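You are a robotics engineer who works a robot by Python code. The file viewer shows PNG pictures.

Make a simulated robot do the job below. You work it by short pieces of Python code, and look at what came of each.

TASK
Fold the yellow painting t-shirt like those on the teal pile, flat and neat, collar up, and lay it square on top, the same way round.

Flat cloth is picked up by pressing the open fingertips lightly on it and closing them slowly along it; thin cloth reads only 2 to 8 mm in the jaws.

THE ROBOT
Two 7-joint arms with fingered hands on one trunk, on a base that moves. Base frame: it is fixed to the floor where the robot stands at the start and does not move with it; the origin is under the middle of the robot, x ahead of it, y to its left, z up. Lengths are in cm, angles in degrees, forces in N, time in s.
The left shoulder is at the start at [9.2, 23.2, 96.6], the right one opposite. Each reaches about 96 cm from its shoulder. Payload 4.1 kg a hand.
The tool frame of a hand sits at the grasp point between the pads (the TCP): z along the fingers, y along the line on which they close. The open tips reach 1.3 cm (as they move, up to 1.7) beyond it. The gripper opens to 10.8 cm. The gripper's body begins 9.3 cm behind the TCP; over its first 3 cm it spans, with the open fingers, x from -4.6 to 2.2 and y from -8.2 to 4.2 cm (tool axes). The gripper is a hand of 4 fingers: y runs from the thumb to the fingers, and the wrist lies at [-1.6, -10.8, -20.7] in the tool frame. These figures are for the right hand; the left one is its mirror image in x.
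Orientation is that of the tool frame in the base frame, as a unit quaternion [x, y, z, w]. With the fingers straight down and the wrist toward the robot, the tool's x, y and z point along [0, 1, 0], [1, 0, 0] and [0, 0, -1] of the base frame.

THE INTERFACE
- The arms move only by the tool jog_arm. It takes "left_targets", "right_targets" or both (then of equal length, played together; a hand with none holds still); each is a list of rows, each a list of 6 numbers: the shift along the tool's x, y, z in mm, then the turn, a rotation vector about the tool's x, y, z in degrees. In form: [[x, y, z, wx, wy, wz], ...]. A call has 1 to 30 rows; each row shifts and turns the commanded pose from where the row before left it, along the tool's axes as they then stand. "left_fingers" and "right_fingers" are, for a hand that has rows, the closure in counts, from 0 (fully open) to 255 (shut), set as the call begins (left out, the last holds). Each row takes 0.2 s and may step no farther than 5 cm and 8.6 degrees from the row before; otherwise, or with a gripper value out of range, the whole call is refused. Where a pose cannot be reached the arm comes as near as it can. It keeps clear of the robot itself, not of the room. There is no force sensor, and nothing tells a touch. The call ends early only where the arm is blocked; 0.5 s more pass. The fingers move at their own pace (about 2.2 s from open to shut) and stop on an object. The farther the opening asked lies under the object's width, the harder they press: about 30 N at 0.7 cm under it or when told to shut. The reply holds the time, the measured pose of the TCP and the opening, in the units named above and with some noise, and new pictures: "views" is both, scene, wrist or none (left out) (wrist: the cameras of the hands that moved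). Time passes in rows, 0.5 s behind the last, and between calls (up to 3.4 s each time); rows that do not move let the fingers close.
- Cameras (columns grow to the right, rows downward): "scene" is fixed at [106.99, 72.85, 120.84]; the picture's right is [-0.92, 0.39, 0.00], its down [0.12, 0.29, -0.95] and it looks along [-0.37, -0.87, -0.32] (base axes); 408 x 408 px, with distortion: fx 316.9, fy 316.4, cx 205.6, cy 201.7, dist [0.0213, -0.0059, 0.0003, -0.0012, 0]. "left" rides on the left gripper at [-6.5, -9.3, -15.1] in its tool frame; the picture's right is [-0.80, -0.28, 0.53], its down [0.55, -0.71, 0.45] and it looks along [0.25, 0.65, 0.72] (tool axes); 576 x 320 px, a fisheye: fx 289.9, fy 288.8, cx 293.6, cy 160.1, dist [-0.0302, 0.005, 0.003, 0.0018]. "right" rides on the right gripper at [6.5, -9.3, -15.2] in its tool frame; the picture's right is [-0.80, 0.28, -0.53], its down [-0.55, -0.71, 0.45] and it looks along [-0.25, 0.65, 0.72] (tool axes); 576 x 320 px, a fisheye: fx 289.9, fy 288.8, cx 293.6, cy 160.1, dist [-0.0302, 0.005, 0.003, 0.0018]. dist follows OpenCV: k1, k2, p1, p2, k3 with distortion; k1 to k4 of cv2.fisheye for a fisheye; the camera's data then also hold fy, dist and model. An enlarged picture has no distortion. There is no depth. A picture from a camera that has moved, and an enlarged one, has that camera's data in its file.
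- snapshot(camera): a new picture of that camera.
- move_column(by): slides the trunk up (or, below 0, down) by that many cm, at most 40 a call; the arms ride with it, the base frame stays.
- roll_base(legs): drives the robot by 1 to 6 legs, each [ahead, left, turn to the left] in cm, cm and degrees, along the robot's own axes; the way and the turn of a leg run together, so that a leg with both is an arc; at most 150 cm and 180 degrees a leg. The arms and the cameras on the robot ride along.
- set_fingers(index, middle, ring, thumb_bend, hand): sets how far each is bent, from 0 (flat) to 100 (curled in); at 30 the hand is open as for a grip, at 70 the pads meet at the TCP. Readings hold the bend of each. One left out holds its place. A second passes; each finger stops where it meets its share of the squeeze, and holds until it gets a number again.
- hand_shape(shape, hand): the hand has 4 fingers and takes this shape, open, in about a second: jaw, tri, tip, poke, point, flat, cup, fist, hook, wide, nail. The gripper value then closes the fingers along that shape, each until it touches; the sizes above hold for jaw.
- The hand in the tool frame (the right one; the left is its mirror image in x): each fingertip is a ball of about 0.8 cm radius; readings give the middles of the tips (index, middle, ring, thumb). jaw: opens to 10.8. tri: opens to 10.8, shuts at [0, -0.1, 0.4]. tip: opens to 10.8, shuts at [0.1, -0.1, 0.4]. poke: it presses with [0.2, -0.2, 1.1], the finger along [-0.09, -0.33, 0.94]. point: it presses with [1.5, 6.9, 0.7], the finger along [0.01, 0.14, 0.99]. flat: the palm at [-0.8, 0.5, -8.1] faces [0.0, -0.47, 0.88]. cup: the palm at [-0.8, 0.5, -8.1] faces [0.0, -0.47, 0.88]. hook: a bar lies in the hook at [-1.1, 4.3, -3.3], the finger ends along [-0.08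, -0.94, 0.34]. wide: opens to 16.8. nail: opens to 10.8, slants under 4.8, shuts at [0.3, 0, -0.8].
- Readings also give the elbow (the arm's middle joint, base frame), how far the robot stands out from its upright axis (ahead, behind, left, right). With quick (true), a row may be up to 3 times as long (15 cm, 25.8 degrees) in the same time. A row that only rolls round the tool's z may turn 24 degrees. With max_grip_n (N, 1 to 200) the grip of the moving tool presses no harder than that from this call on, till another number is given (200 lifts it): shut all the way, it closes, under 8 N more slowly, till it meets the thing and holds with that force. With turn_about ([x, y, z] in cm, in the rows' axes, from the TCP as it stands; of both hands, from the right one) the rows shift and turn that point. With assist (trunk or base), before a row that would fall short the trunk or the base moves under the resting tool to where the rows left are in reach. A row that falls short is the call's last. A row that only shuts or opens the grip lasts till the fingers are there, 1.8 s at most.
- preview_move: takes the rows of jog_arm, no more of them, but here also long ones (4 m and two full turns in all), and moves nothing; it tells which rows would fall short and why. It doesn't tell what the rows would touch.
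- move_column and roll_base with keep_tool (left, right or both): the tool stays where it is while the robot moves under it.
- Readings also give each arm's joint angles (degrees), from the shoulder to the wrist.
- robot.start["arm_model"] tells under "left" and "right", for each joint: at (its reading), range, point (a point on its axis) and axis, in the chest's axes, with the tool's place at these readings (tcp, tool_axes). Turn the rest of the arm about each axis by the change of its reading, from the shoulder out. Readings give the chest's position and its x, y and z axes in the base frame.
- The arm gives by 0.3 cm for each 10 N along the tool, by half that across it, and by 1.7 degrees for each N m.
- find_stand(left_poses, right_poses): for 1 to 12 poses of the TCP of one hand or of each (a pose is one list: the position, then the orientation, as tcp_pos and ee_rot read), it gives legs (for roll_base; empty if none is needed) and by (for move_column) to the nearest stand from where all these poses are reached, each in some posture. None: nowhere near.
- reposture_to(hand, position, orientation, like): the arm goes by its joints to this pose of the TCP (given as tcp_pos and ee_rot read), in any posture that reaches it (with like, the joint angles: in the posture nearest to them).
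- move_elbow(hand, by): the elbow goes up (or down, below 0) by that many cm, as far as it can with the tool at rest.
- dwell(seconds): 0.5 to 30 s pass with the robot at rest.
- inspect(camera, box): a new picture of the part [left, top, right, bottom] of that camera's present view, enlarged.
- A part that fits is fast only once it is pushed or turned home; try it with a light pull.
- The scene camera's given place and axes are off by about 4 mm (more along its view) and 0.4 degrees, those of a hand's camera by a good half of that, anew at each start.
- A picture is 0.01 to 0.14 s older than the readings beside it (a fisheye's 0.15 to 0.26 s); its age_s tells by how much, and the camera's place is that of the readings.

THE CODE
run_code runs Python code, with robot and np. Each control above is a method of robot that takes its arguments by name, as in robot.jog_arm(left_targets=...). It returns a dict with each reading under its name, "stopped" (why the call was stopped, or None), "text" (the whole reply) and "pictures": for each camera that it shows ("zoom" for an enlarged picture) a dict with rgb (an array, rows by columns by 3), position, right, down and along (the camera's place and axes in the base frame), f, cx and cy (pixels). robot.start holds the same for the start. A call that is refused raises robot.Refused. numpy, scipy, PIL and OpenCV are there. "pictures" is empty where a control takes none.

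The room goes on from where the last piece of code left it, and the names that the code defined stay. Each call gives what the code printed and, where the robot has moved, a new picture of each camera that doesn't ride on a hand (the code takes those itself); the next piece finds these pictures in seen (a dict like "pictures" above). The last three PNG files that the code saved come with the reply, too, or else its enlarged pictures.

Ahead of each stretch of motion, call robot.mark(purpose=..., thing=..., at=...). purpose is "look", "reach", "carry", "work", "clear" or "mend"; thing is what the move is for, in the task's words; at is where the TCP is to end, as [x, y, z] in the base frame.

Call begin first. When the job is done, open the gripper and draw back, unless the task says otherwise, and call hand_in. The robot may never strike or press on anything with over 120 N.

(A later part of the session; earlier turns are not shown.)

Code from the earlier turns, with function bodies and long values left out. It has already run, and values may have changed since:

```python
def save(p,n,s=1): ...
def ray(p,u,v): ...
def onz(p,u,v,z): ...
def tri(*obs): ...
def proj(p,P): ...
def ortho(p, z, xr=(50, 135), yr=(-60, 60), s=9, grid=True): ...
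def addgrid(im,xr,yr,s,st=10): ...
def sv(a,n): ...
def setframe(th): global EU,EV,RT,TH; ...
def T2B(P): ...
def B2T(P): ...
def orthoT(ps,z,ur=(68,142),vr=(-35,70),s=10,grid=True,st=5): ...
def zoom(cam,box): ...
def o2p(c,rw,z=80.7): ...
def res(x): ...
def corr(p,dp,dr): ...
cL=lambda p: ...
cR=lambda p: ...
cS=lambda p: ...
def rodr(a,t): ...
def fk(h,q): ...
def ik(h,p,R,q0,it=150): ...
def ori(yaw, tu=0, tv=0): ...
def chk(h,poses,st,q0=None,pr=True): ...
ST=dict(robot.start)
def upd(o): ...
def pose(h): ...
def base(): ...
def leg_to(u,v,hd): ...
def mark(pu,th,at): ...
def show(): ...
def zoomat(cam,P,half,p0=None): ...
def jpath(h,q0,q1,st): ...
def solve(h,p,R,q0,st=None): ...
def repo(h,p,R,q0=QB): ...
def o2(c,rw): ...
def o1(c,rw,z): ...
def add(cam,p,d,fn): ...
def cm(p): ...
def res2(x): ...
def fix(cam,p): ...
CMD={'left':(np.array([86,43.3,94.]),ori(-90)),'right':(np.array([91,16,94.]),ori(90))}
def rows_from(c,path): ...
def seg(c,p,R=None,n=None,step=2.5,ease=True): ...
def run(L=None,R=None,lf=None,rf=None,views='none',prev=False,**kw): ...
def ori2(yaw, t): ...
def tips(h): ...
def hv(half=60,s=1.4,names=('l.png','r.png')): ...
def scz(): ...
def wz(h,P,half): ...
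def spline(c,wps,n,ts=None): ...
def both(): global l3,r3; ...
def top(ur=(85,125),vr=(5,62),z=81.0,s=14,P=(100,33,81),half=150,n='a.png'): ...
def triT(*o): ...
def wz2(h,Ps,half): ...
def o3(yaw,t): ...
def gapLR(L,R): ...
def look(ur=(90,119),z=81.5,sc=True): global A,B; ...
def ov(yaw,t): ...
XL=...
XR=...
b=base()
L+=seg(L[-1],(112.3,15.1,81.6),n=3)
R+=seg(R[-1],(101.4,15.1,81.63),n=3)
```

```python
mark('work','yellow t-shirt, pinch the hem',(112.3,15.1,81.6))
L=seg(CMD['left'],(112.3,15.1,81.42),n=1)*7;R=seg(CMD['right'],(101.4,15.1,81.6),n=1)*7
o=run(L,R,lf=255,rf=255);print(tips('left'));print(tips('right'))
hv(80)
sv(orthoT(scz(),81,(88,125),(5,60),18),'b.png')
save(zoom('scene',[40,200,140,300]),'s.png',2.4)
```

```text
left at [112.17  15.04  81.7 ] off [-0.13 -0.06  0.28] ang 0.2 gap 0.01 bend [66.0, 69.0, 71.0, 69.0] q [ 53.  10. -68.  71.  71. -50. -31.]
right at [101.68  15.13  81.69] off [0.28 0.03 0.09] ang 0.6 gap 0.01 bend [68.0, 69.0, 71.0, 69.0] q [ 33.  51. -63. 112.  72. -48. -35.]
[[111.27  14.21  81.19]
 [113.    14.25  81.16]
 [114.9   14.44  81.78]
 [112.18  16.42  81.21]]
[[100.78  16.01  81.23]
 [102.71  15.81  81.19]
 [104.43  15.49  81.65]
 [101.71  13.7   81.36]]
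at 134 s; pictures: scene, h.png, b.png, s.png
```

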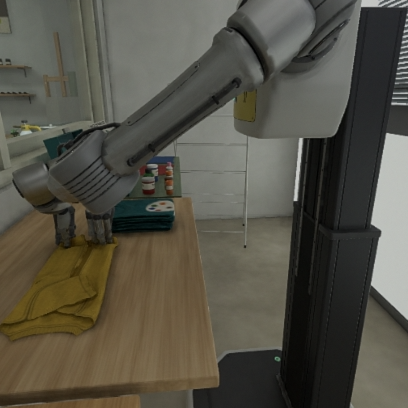

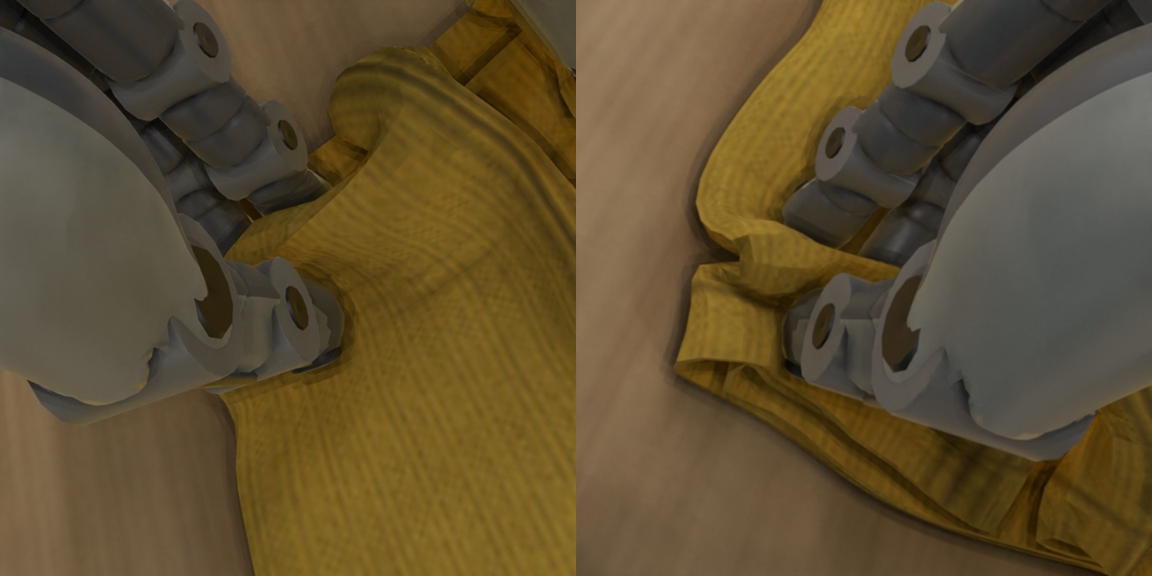

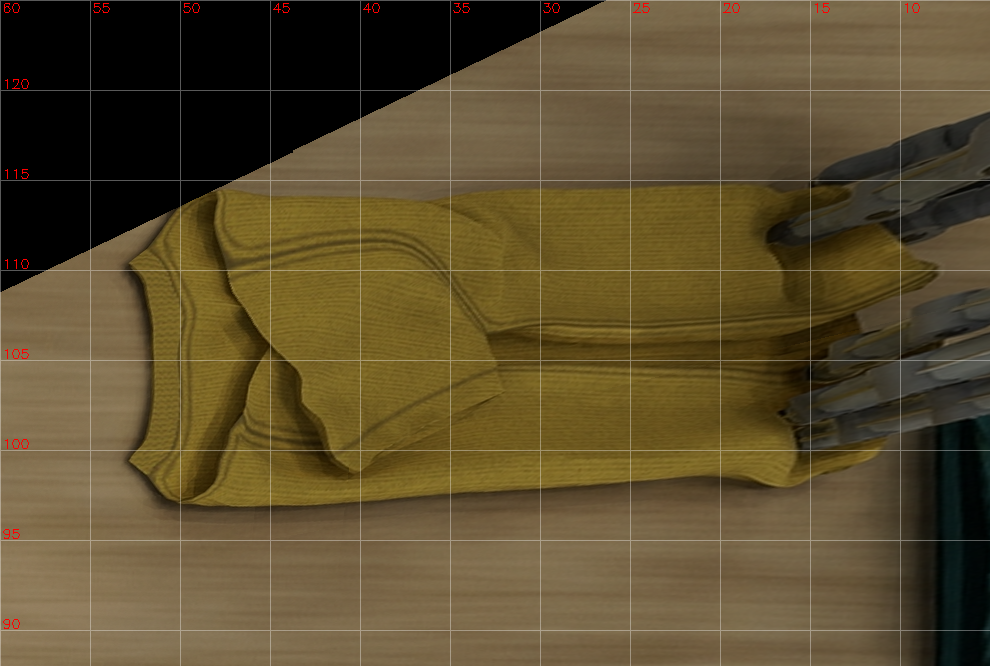

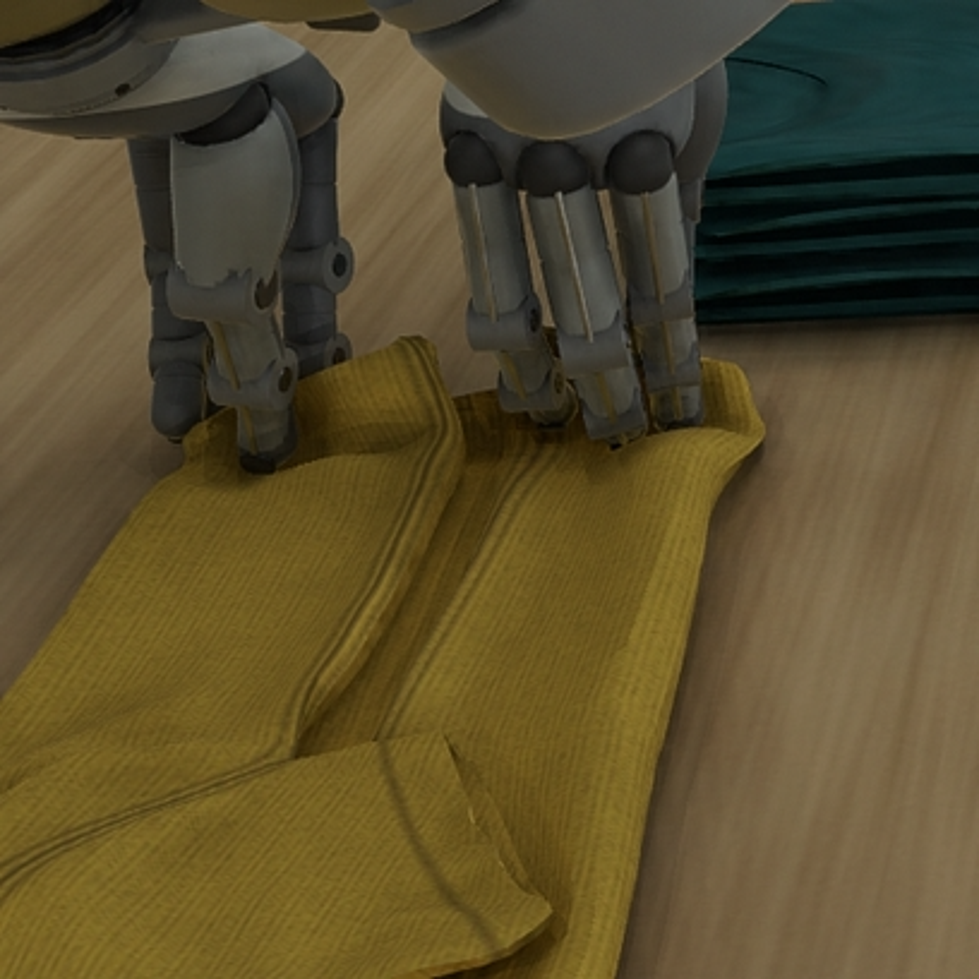

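```python
mark('work','yellow t-shirt, fold the hem up to the collar',(111.6,31,96))
def pair(v,z,t,du): return ((112.25+du,v,z),ov(-90,t)),((101.45+du,v,z),ov(90,t))
W=[pair(16.3,84.2,1,0),pair(22.5,91.3,9,-.3),pair(31,96,20,-.6)]
L=spline(CMD['left'],[w[0] for w in W],20,[0,.17,.6,1]);R=spline(CMD['right'],[w[1] for w in W],20,[0,.17,.6,1])
o=run(L,R)
both()
save(zoom('scene',[0,150,200,350]),'s.png',2.4)
```

```text
left at [111.73  31.09  95.91] off [ 0.08  0.09 -0.09] ang 0.3 gap 0.01 bend [67.0, 71.0, 72.0, 72.0] q [ 43.  39. -48. 102.  94. -52. -43.]
right at [100.95  31.18  96.03] off [0.1  0.18 0.03] ang 0.1 gap 0.01 bend [70.0, 70.0, 71.0, 69.0] q [ 57.  30. -69. 118.  63. -80.   4.]
at 139 s; pictures: scene, lr.png, s.png
```

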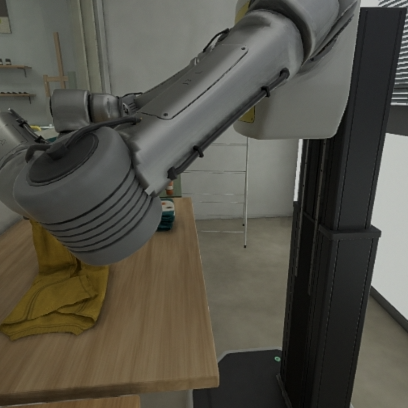

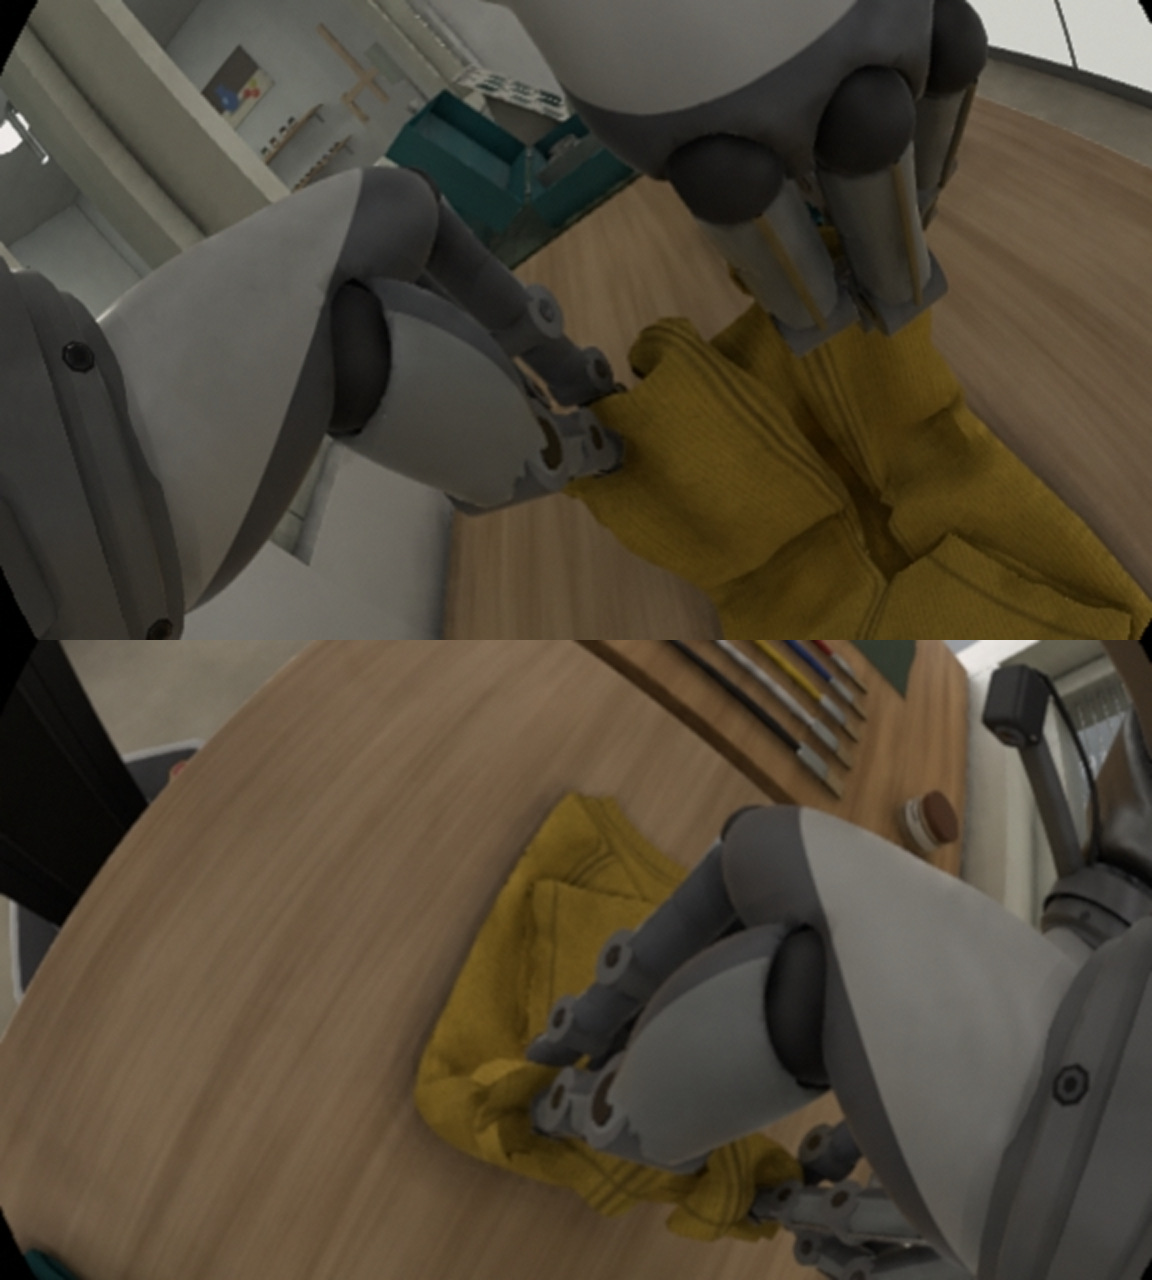

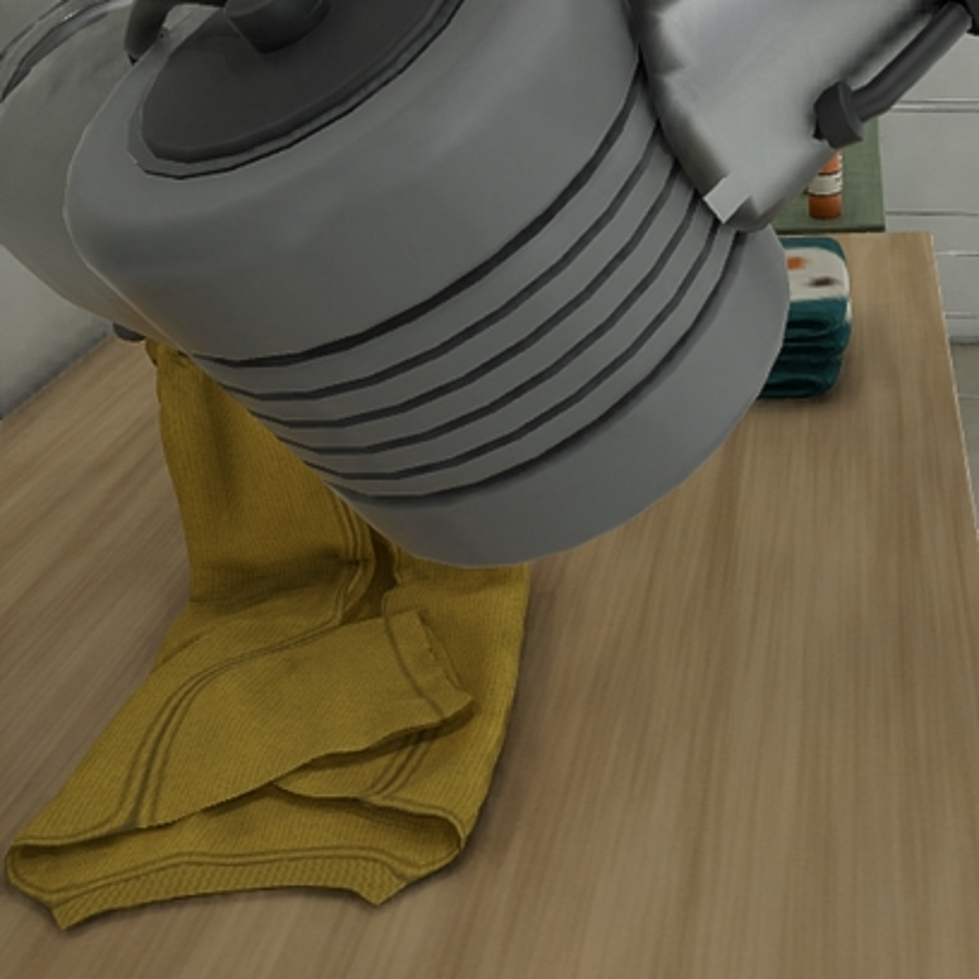

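```python
mark('work','yellow t-shirt, fold the hem up to the collar',(111.1,44.6,85.6))
W=[pair(38.3,92.6,33,-.9),pair(44.6,85.8,45,-1.15)]
L=spline(CMD['left'],[w[0] for w in W],17);R=spline(CMD['right'],[w[1] for w in W],17)
o=run(L,R)
print('elbows',B2T(ST['right_elbow']).round(),B2T(ST['left_elbow']).round())
both()
A=wz2('left',[(104,40,82)],120);B=wz2('right',[(100,34,82)],120)
sv(np.vstack([orthoT(B,81.3,(90,119),(15,60),18),orthoT(scz(),81.3,(90,119),(15,60),18)]),'a.png')
save(zoom('scene',[0,180,170,350]),'s.png',2.4)
```

```text
left at [111.15  44.5   85.84] off [ 0.05 -0.1   0.04] ang 0.2 gap 0.01 bend [66.0, 71.0, 72.0, 72.0] q [ 28.  34. -25.  68. 126. -75. -94.]
right at [100.49  44.75  85.8 ] off [0.19 0.15 0.  ] ang 0.2 gap 0.01 bend [70.0, 71.0, 72.0, 69.0] q [ 70.  -5. -88.  72.  68. -84.   4.]
elbows [ 94.  19. 115.] [ 81.  72. 103.]
at 143 s; pictures: scene, lr.png, a.png, s.png
```

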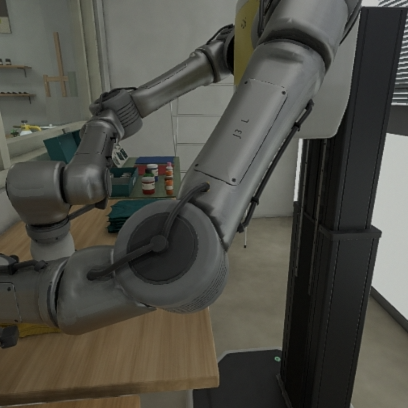

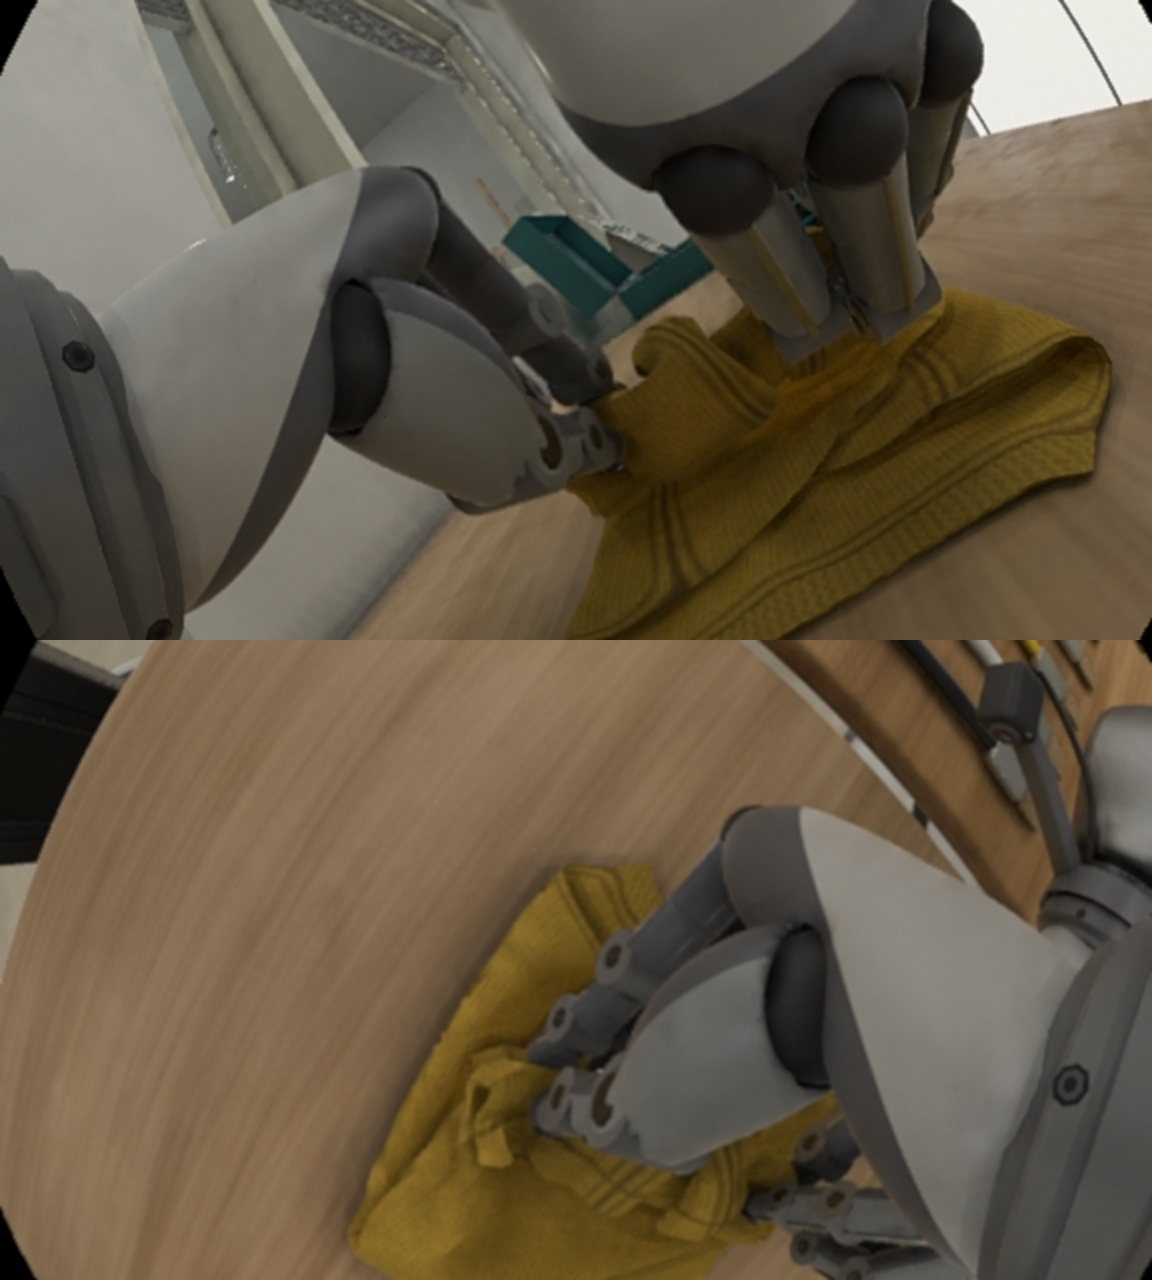

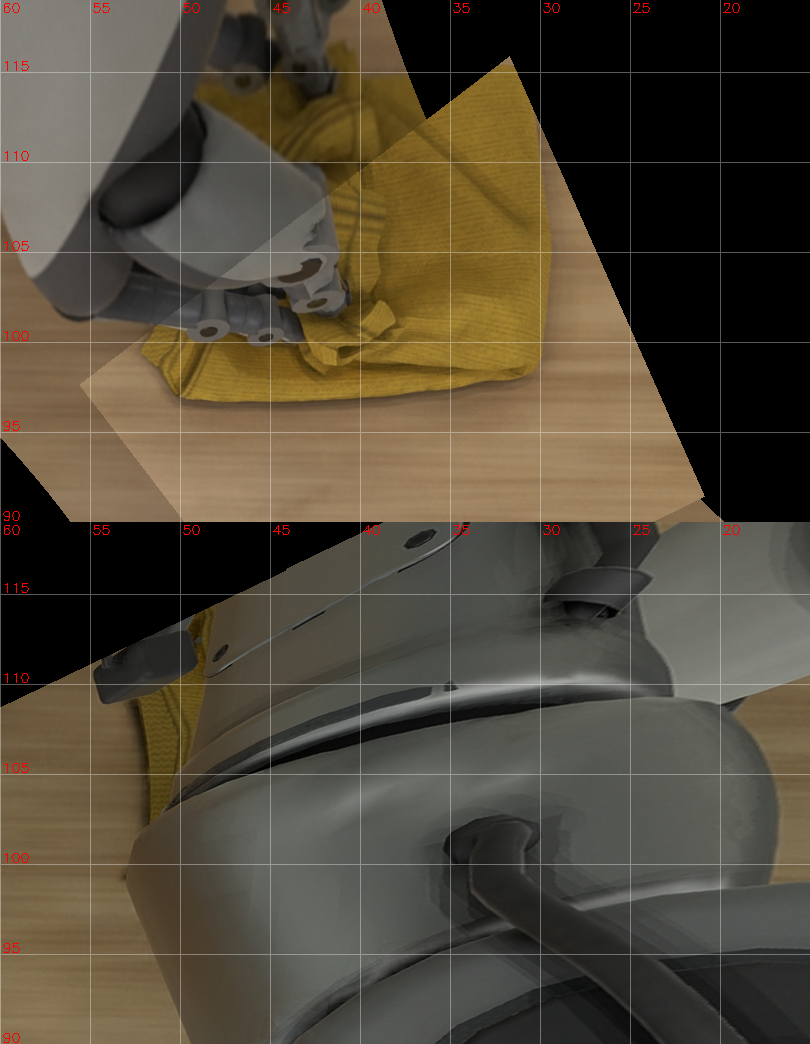

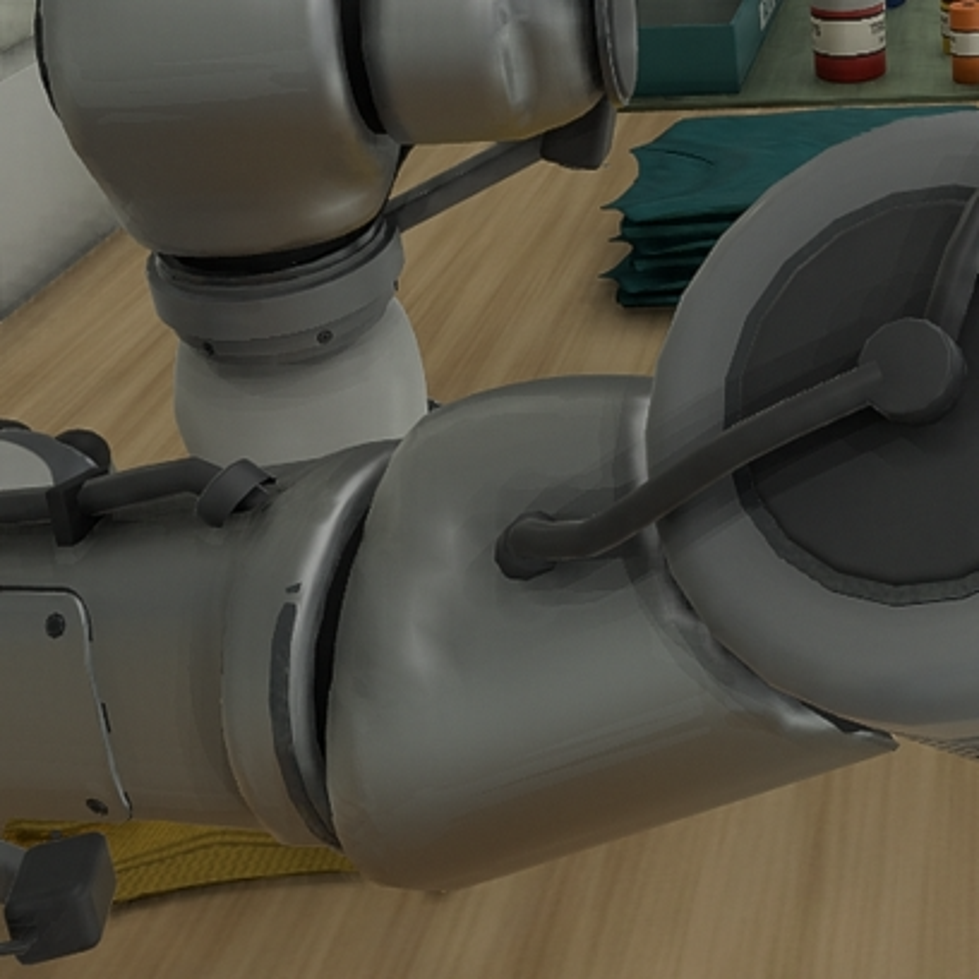

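```python
w=pair(45.6,85.0,46,-1.15)
o=run(seg(CMD['left'],*w[0],n=3),seg(CMD['right'],*w[1],n=3))
mark('clear','yellow t-shirt, hem',(111.1,43,93))
W=[pair(45.9,85.3,46,-1.15),pair(49,87,42,-1.15),pair(48.5,91.5,22,-1.15),pair(43,93,0,-1.15)]
ts=[0,.2,.45,.72,1]
L=spline(CMD['left'],[w[0] for w in W],19,ts);R=spline(CMD['right'],[w[1] for w in W],19,ts)
o=run(L,R,lf=175,rf=175)
def look2(ur=(92,120),vr=(22,60),z=82,P=(105,42,82)):
    global A,B
    A=wz2('left',[P],100);B=wz2('right',[P],100)
    sv(np.hstack([orthoT(A,z,ur,vr,18),orthoT(B,z,ur,vr,18)]),'a.png')
    sv(np.hstack([A[1]['rgb'],B[1]['rgb']]),'h.png')
    save(zoom('scene',[0,230,130,360]),'s.png',2.4)
look2()
```

```text
left at [110.96  45.59  85.09] off [-0.14 -0.01  0.09] ang 0.1 gap 0.01 bend [66.0, 71.0, 72.0, 72.0] q [ 28.  34. -25.  65. 126. -77. -97.]
right at [100.51  45.87  84.92] off [ 0.21  0.27 -0.08] ang 0.4 gap 0.01 bend [70.0, 71.0, 72.0, 69.0] q [ 72.  -8. -91.  68.  71. -82.   4.]
left at [111.13  43.06  92.91] off [ 0.03  0.06 -0.09] ang 0.3 gap 3.5 bend [57.0, 57.0, 58.0, 56.0] q [ 44.  48. -52. 106.  86. -62. -38.]
right at [100.45  43.16  92.9 ] off [ 0.15  0.16 -0.1 ] ang 0.5 gap 3.46 bend [57.0, 57.0, 57.0, 57.0] q [ 61.  25. -81. 110.  56. -50.   9.]
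at 150 s; pictures: scene, a.png, h.png, s.png
```

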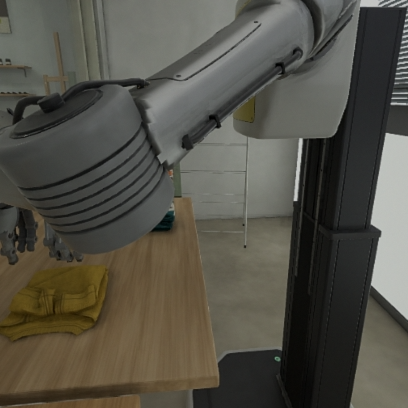

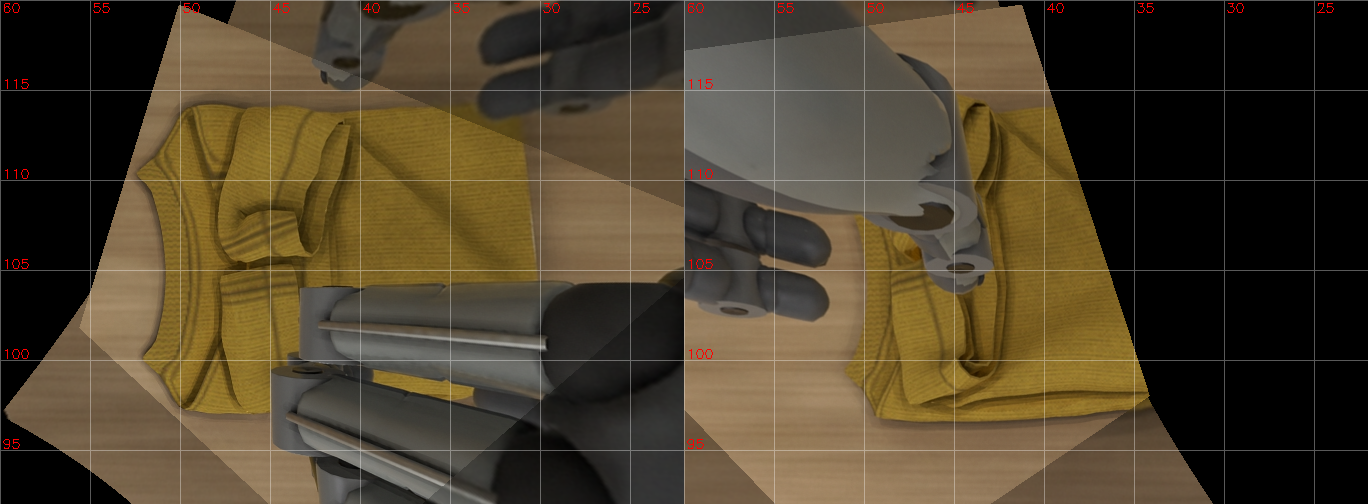

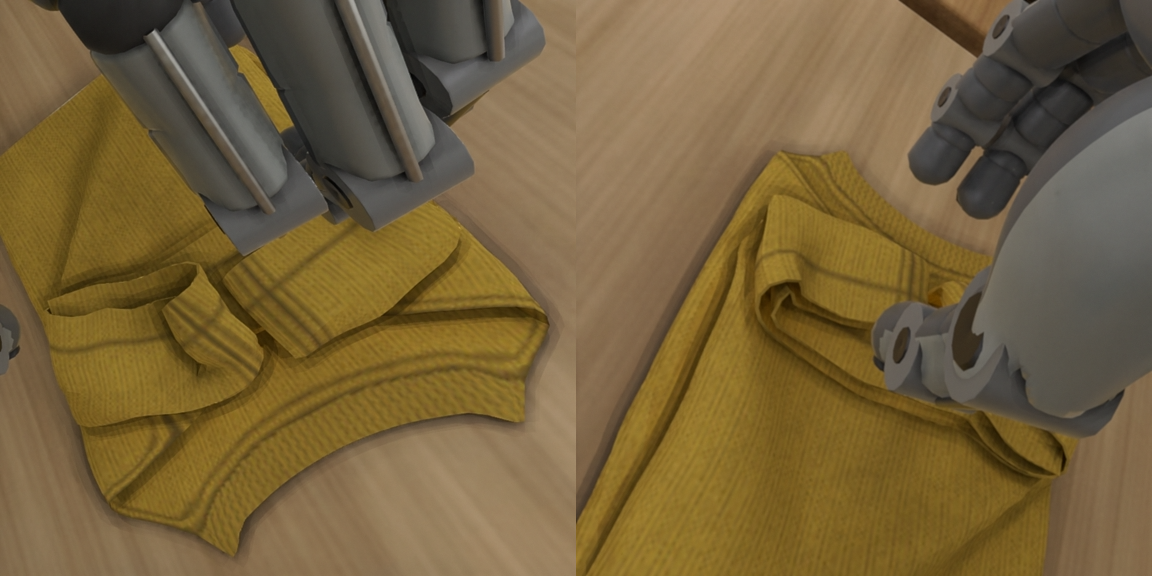

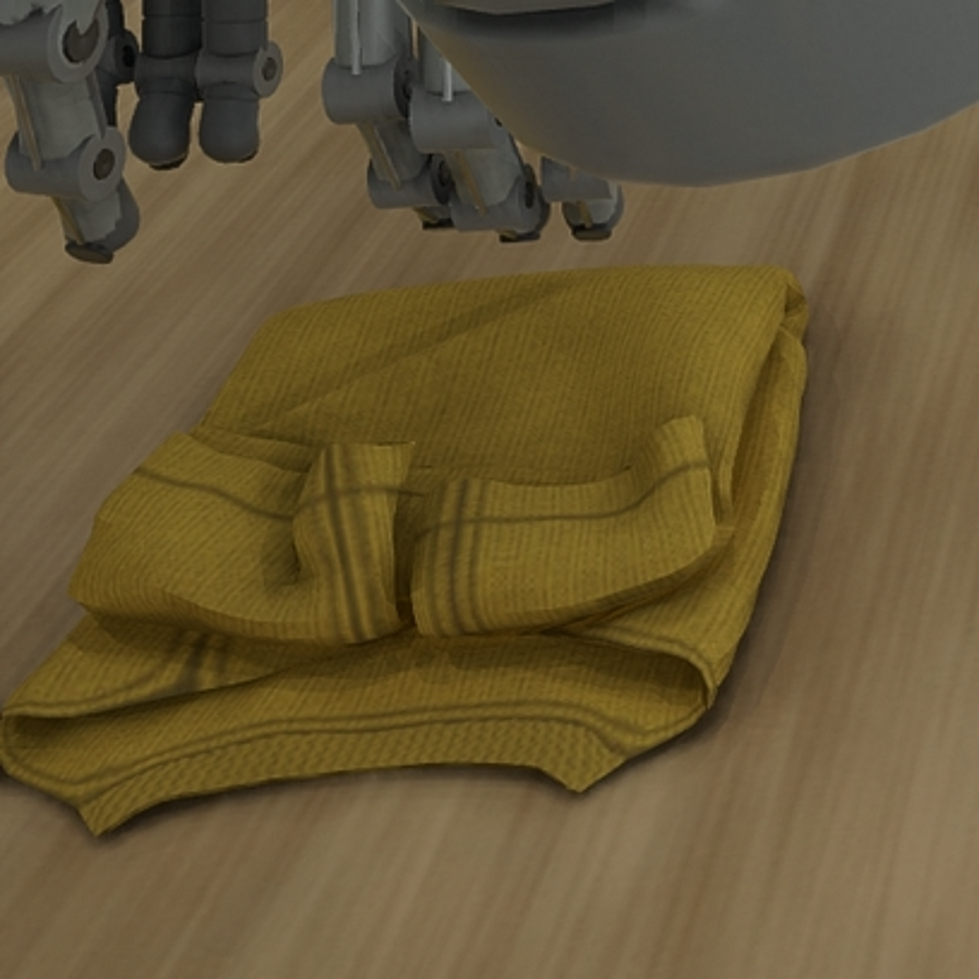

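```python
ZC=fix('scene',zoom('scene',[0,230,130,360]))
k=2.4
print('near flap stitch',triT((A[1],250,295),(ZC,468/k,519/k)),triT((A[1],250,295),(B[1],336,284)))
print('near flap corner',triT((A[1],226,279),(ZC,437/k,484/k)))
print('near bend',triT((A[1],297,357),(ZC,422/k,633/k)))
print('far hem corner',triT((A[1],47,305),(ZC,180/k,433/k)),triT((A[1],47,305),(B[1],487,468)))
print('far flap corner',triT((A[1],197,262),(ZC,414/k,442/k)))
print('far bend',triT((A[1],78,424),(ZC,70/k,595/k)))
print('near top',triT((B[1],215,280),(ZC,695/k,417/k)))
save(zoomat('right',(104,42,83),50),'s.png',1.7)
```

```text
near flap stitch (array([104.3,  45.1,  83.4]), [0.41, 0.41]) (array([104.2,  45.8,  84.3]), [0.55, 0.55])
near flap corner (array([105. ,  44.5,  84.2]), [0.17, 0.17])
near bend (array([104.5,  47.7,  82. ]), [0.08, 0.08])
far hem corner (array([112.2,  42. ,  84.7]), [0.03, 0.03]) (array([112. ,  42.3,  85.1]), [0.16, 0.16])
far flap corner (array([105.6,  43.7,  85. ]), [0.08, 0.08])
far bend (array([113.5,  46.5,  83. ]), [0.16, 0.16])
near top (array([98.7, 43.3, 85.2]), [0.36, 0.36])
at 150 s; pictures: s.png
```

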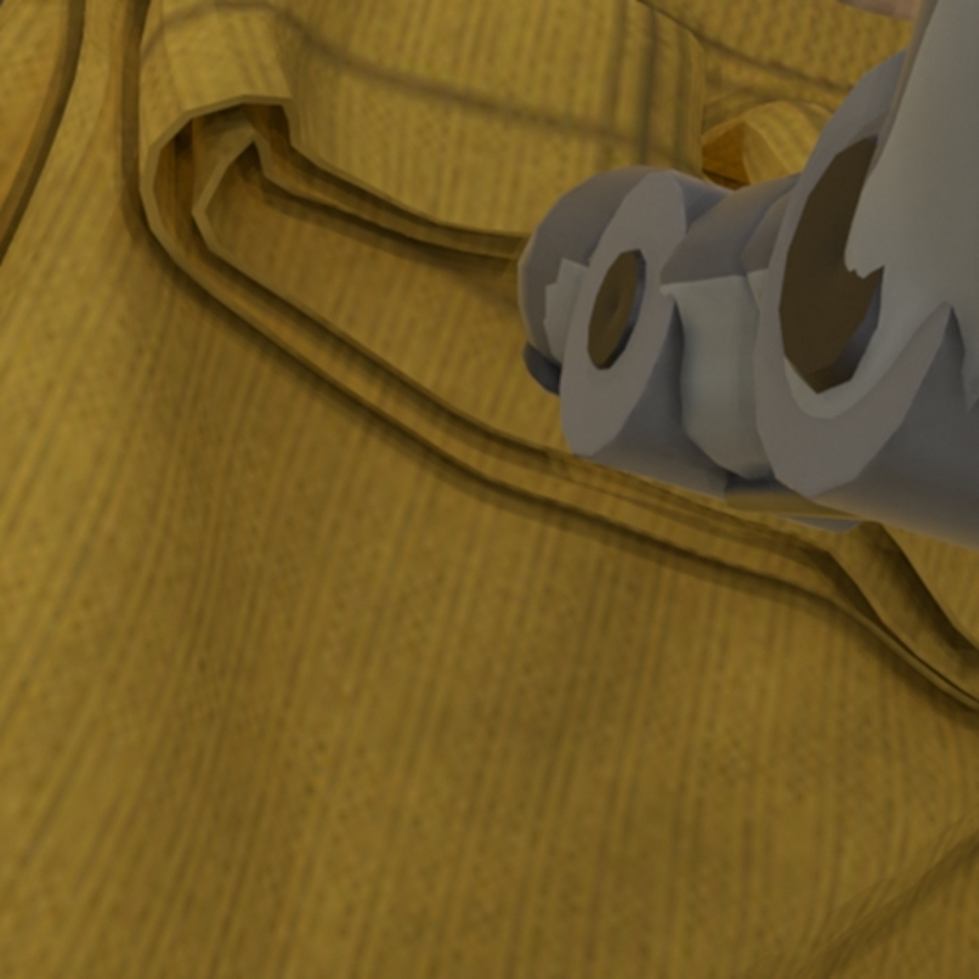

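```python
mark('mend','yellow t-shirt, rolled hem',(110.3,52.5,82.6))
def pr(v,z): return ((110.3,v,z),ori(-90)),((100.2,v,z),ori(90))
W=[pr(38,88),pr(37.3,83.15)]
L=spline(CMD['left'],[w[0] for w in W],9);R=spline(CMD['right'],[w[1] for w in W],9)
W=[pr(42,83.1),pr(46,83.1),pr(49.5,82.9),pr(52.5,82.65)]
L+=spline(L[-1],[w[0] for w in W],18);R+=spline(R[-1],[w[1] for w in W],18)
run(L,R,prev=True)
o=run(L,R,lf=238,rf=238)
look2(P=(105,47,82))
```

```text
every row is in reach
left fingertips at the last pose, as now bent (base frame): [[119.5, 15.9, 82.2], [121.2, 15.3, 82.3], [122.8, 14.8, 82.7], [121.9, 20.4, 82.4]]
right fingertips at the last pose, as now bent (base frame): [[111.3, 23.5, 82.1], [113.1, 22.9, 82.0], [114.7, 22.4, 82.6], [110.9, 18.4, 82.3]]
left at [110.38  52.63  82.79] off [0.08 0.13 0.14] ang 0.3 gap 0.85 bend [67.0, 67.0, 67.0, 67.0] q [ 36.  51. -52.  94.  91. -58. -59.]
right at [100.4   52.42  82.55] off [ 0.2  -0.08 -0.1 ] ang 0.5 gap 0.56 bend [67.0, 68.0, 67.0, 68.0] q [ 57.   7. -86.  85.  54. -42.   3.]
at 156 s; pictures: scene, a.png, h.png, s.png
```

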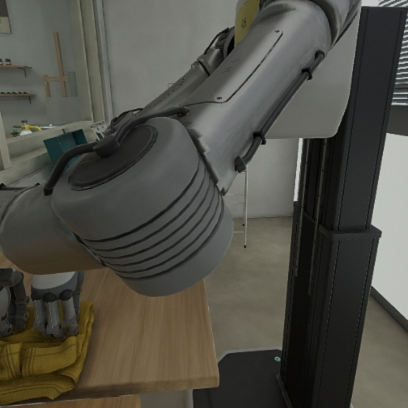

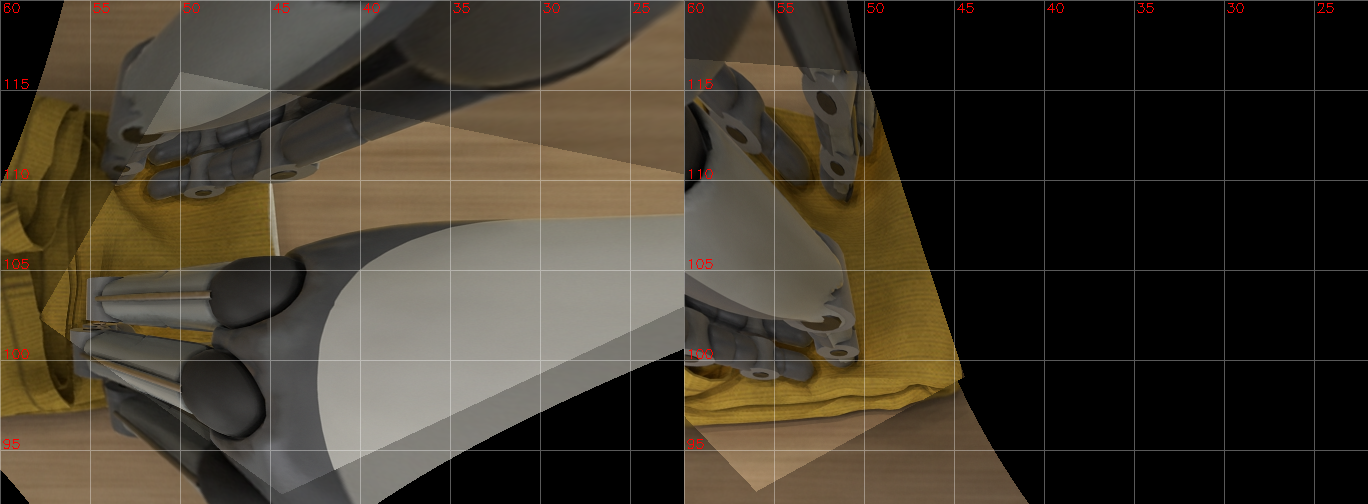

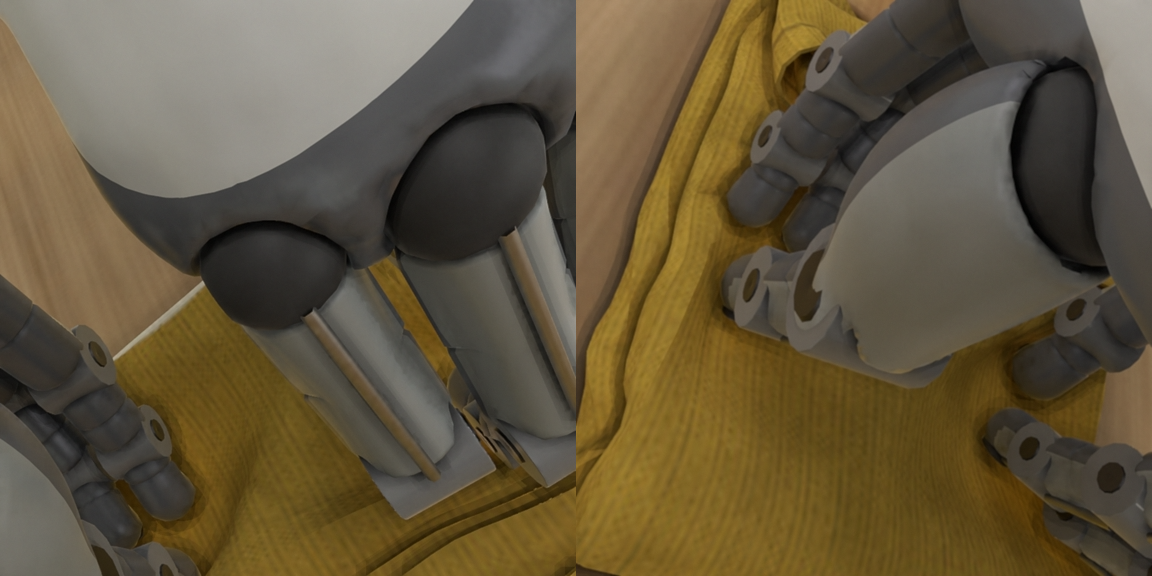

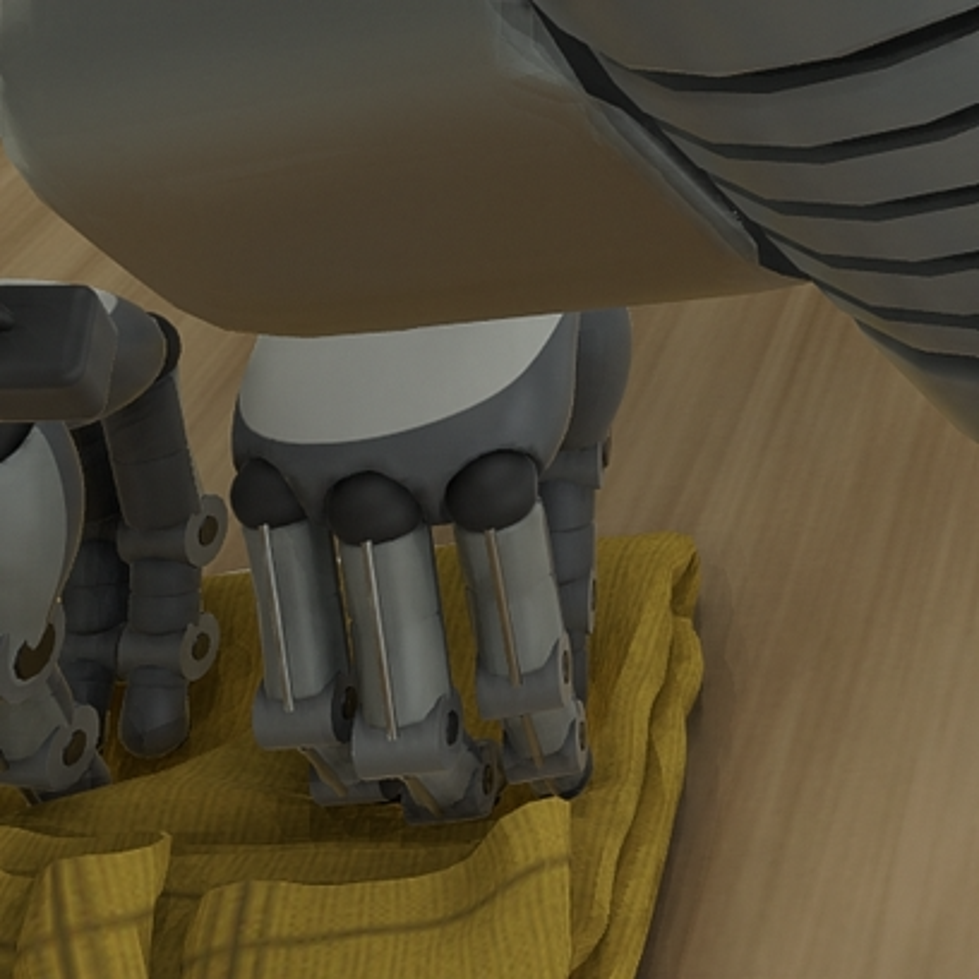

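```python
save(zoom('scene',[0,300,108,408]),'b.png',2)
mark('mend','yellow t-shirt, slide it back',(110.3,35,82.7))
L=seg(CMD['left'],(110.3,35,82.7),n=18);R=seg(CMD['right'],(100.2,35,82.7),n=18)
o=run(L,R)
look2(P=(105,40,82))
```

```text
left at [110.35  35.1   82.65] off [ 0.05  0.1  -0.05] ang 0.4 gap 0.63 bend [71.0, 71.0, 71.0, 68.0] q [ 41.  35. -59.  94.  74. -55. -38.]
right at [100.24  34.99  82.75] off [ 0.04 -0.01  0.05] ang 0.5 gap 0.69 bend [68.0, 67.0, 67.0, 67.0] q [ 52.  32. -86. 106.  53. -40.  -1.]
at 160 s; pictures: scene, a.png, h.png, s.png
```

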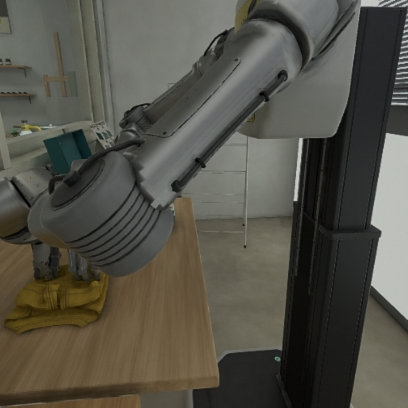

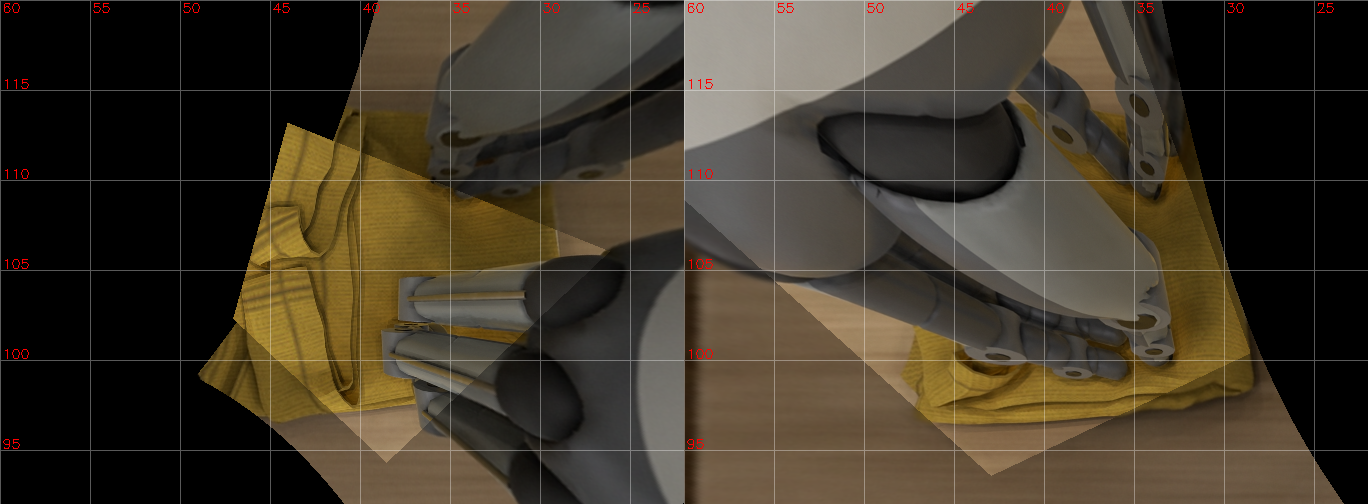

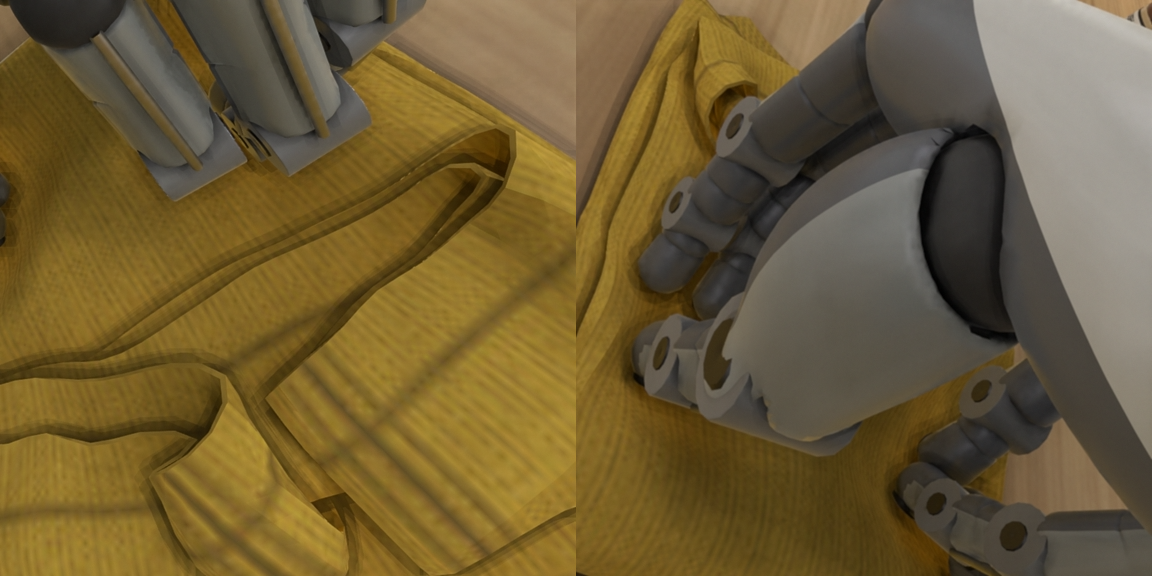

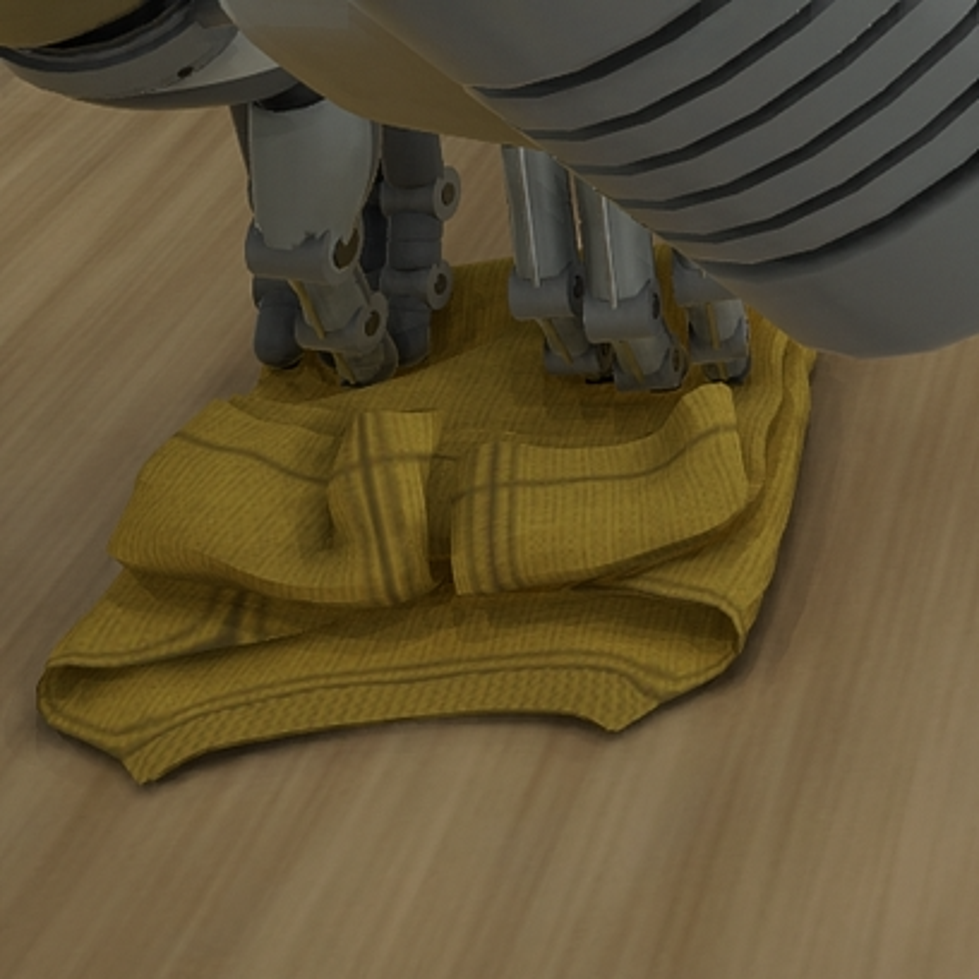

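```python
mark('mend','yellow t-shirt, rolled hem',(109.3,44,83.6))
R=seg(CMD['right'],(100.2,35,82.3),n=2)
L=spline(CMD['left'],[((110,35.3,84),ori(-90)),((109.6,38.3,83.65),ori(-90)),((109.3,44,83.65),ori(-90))],12,[0,.2,.5,1])
run(L,R,prev=True)
o=run(L,R)
look2(P=(107,44,83))
```

```text
every row is in reach
left fingertips at the last pose, as now bent (base frame): [[116.5, 9.7, 83.3], [118.2, 9.2, 83.3], [119.9, 8.9, 83.6], [117.4, 10.8, 83.5]]
right fingertips at the last pose, as now bent (base frame): [[105.7, 5.4, 81.8], [107.5, 4.9, 81.8], [109.2, 4.5, 82.2], [105.9, 3.0, 81.9]]
left at [109.25  44.23  83.64] off [-0.05  0.23 -0.01] ang 0.5 gap 0.6 bend [67.0, 67.0, 67.0, 68.0] q [ 38.  46. -56.  99.  82. -56. -45.]
right at [100.44  34.98  82.33] off [ 0.24 -0.02  0.03] ang 0.5 gap 0.78 bend [68.0, 67.0, 67.0, 67.0] q [ 52.  32. -87. 106.  53. -39.  -1.]
at 163 s; pictures: scene, a.png, h.png, s.png
```

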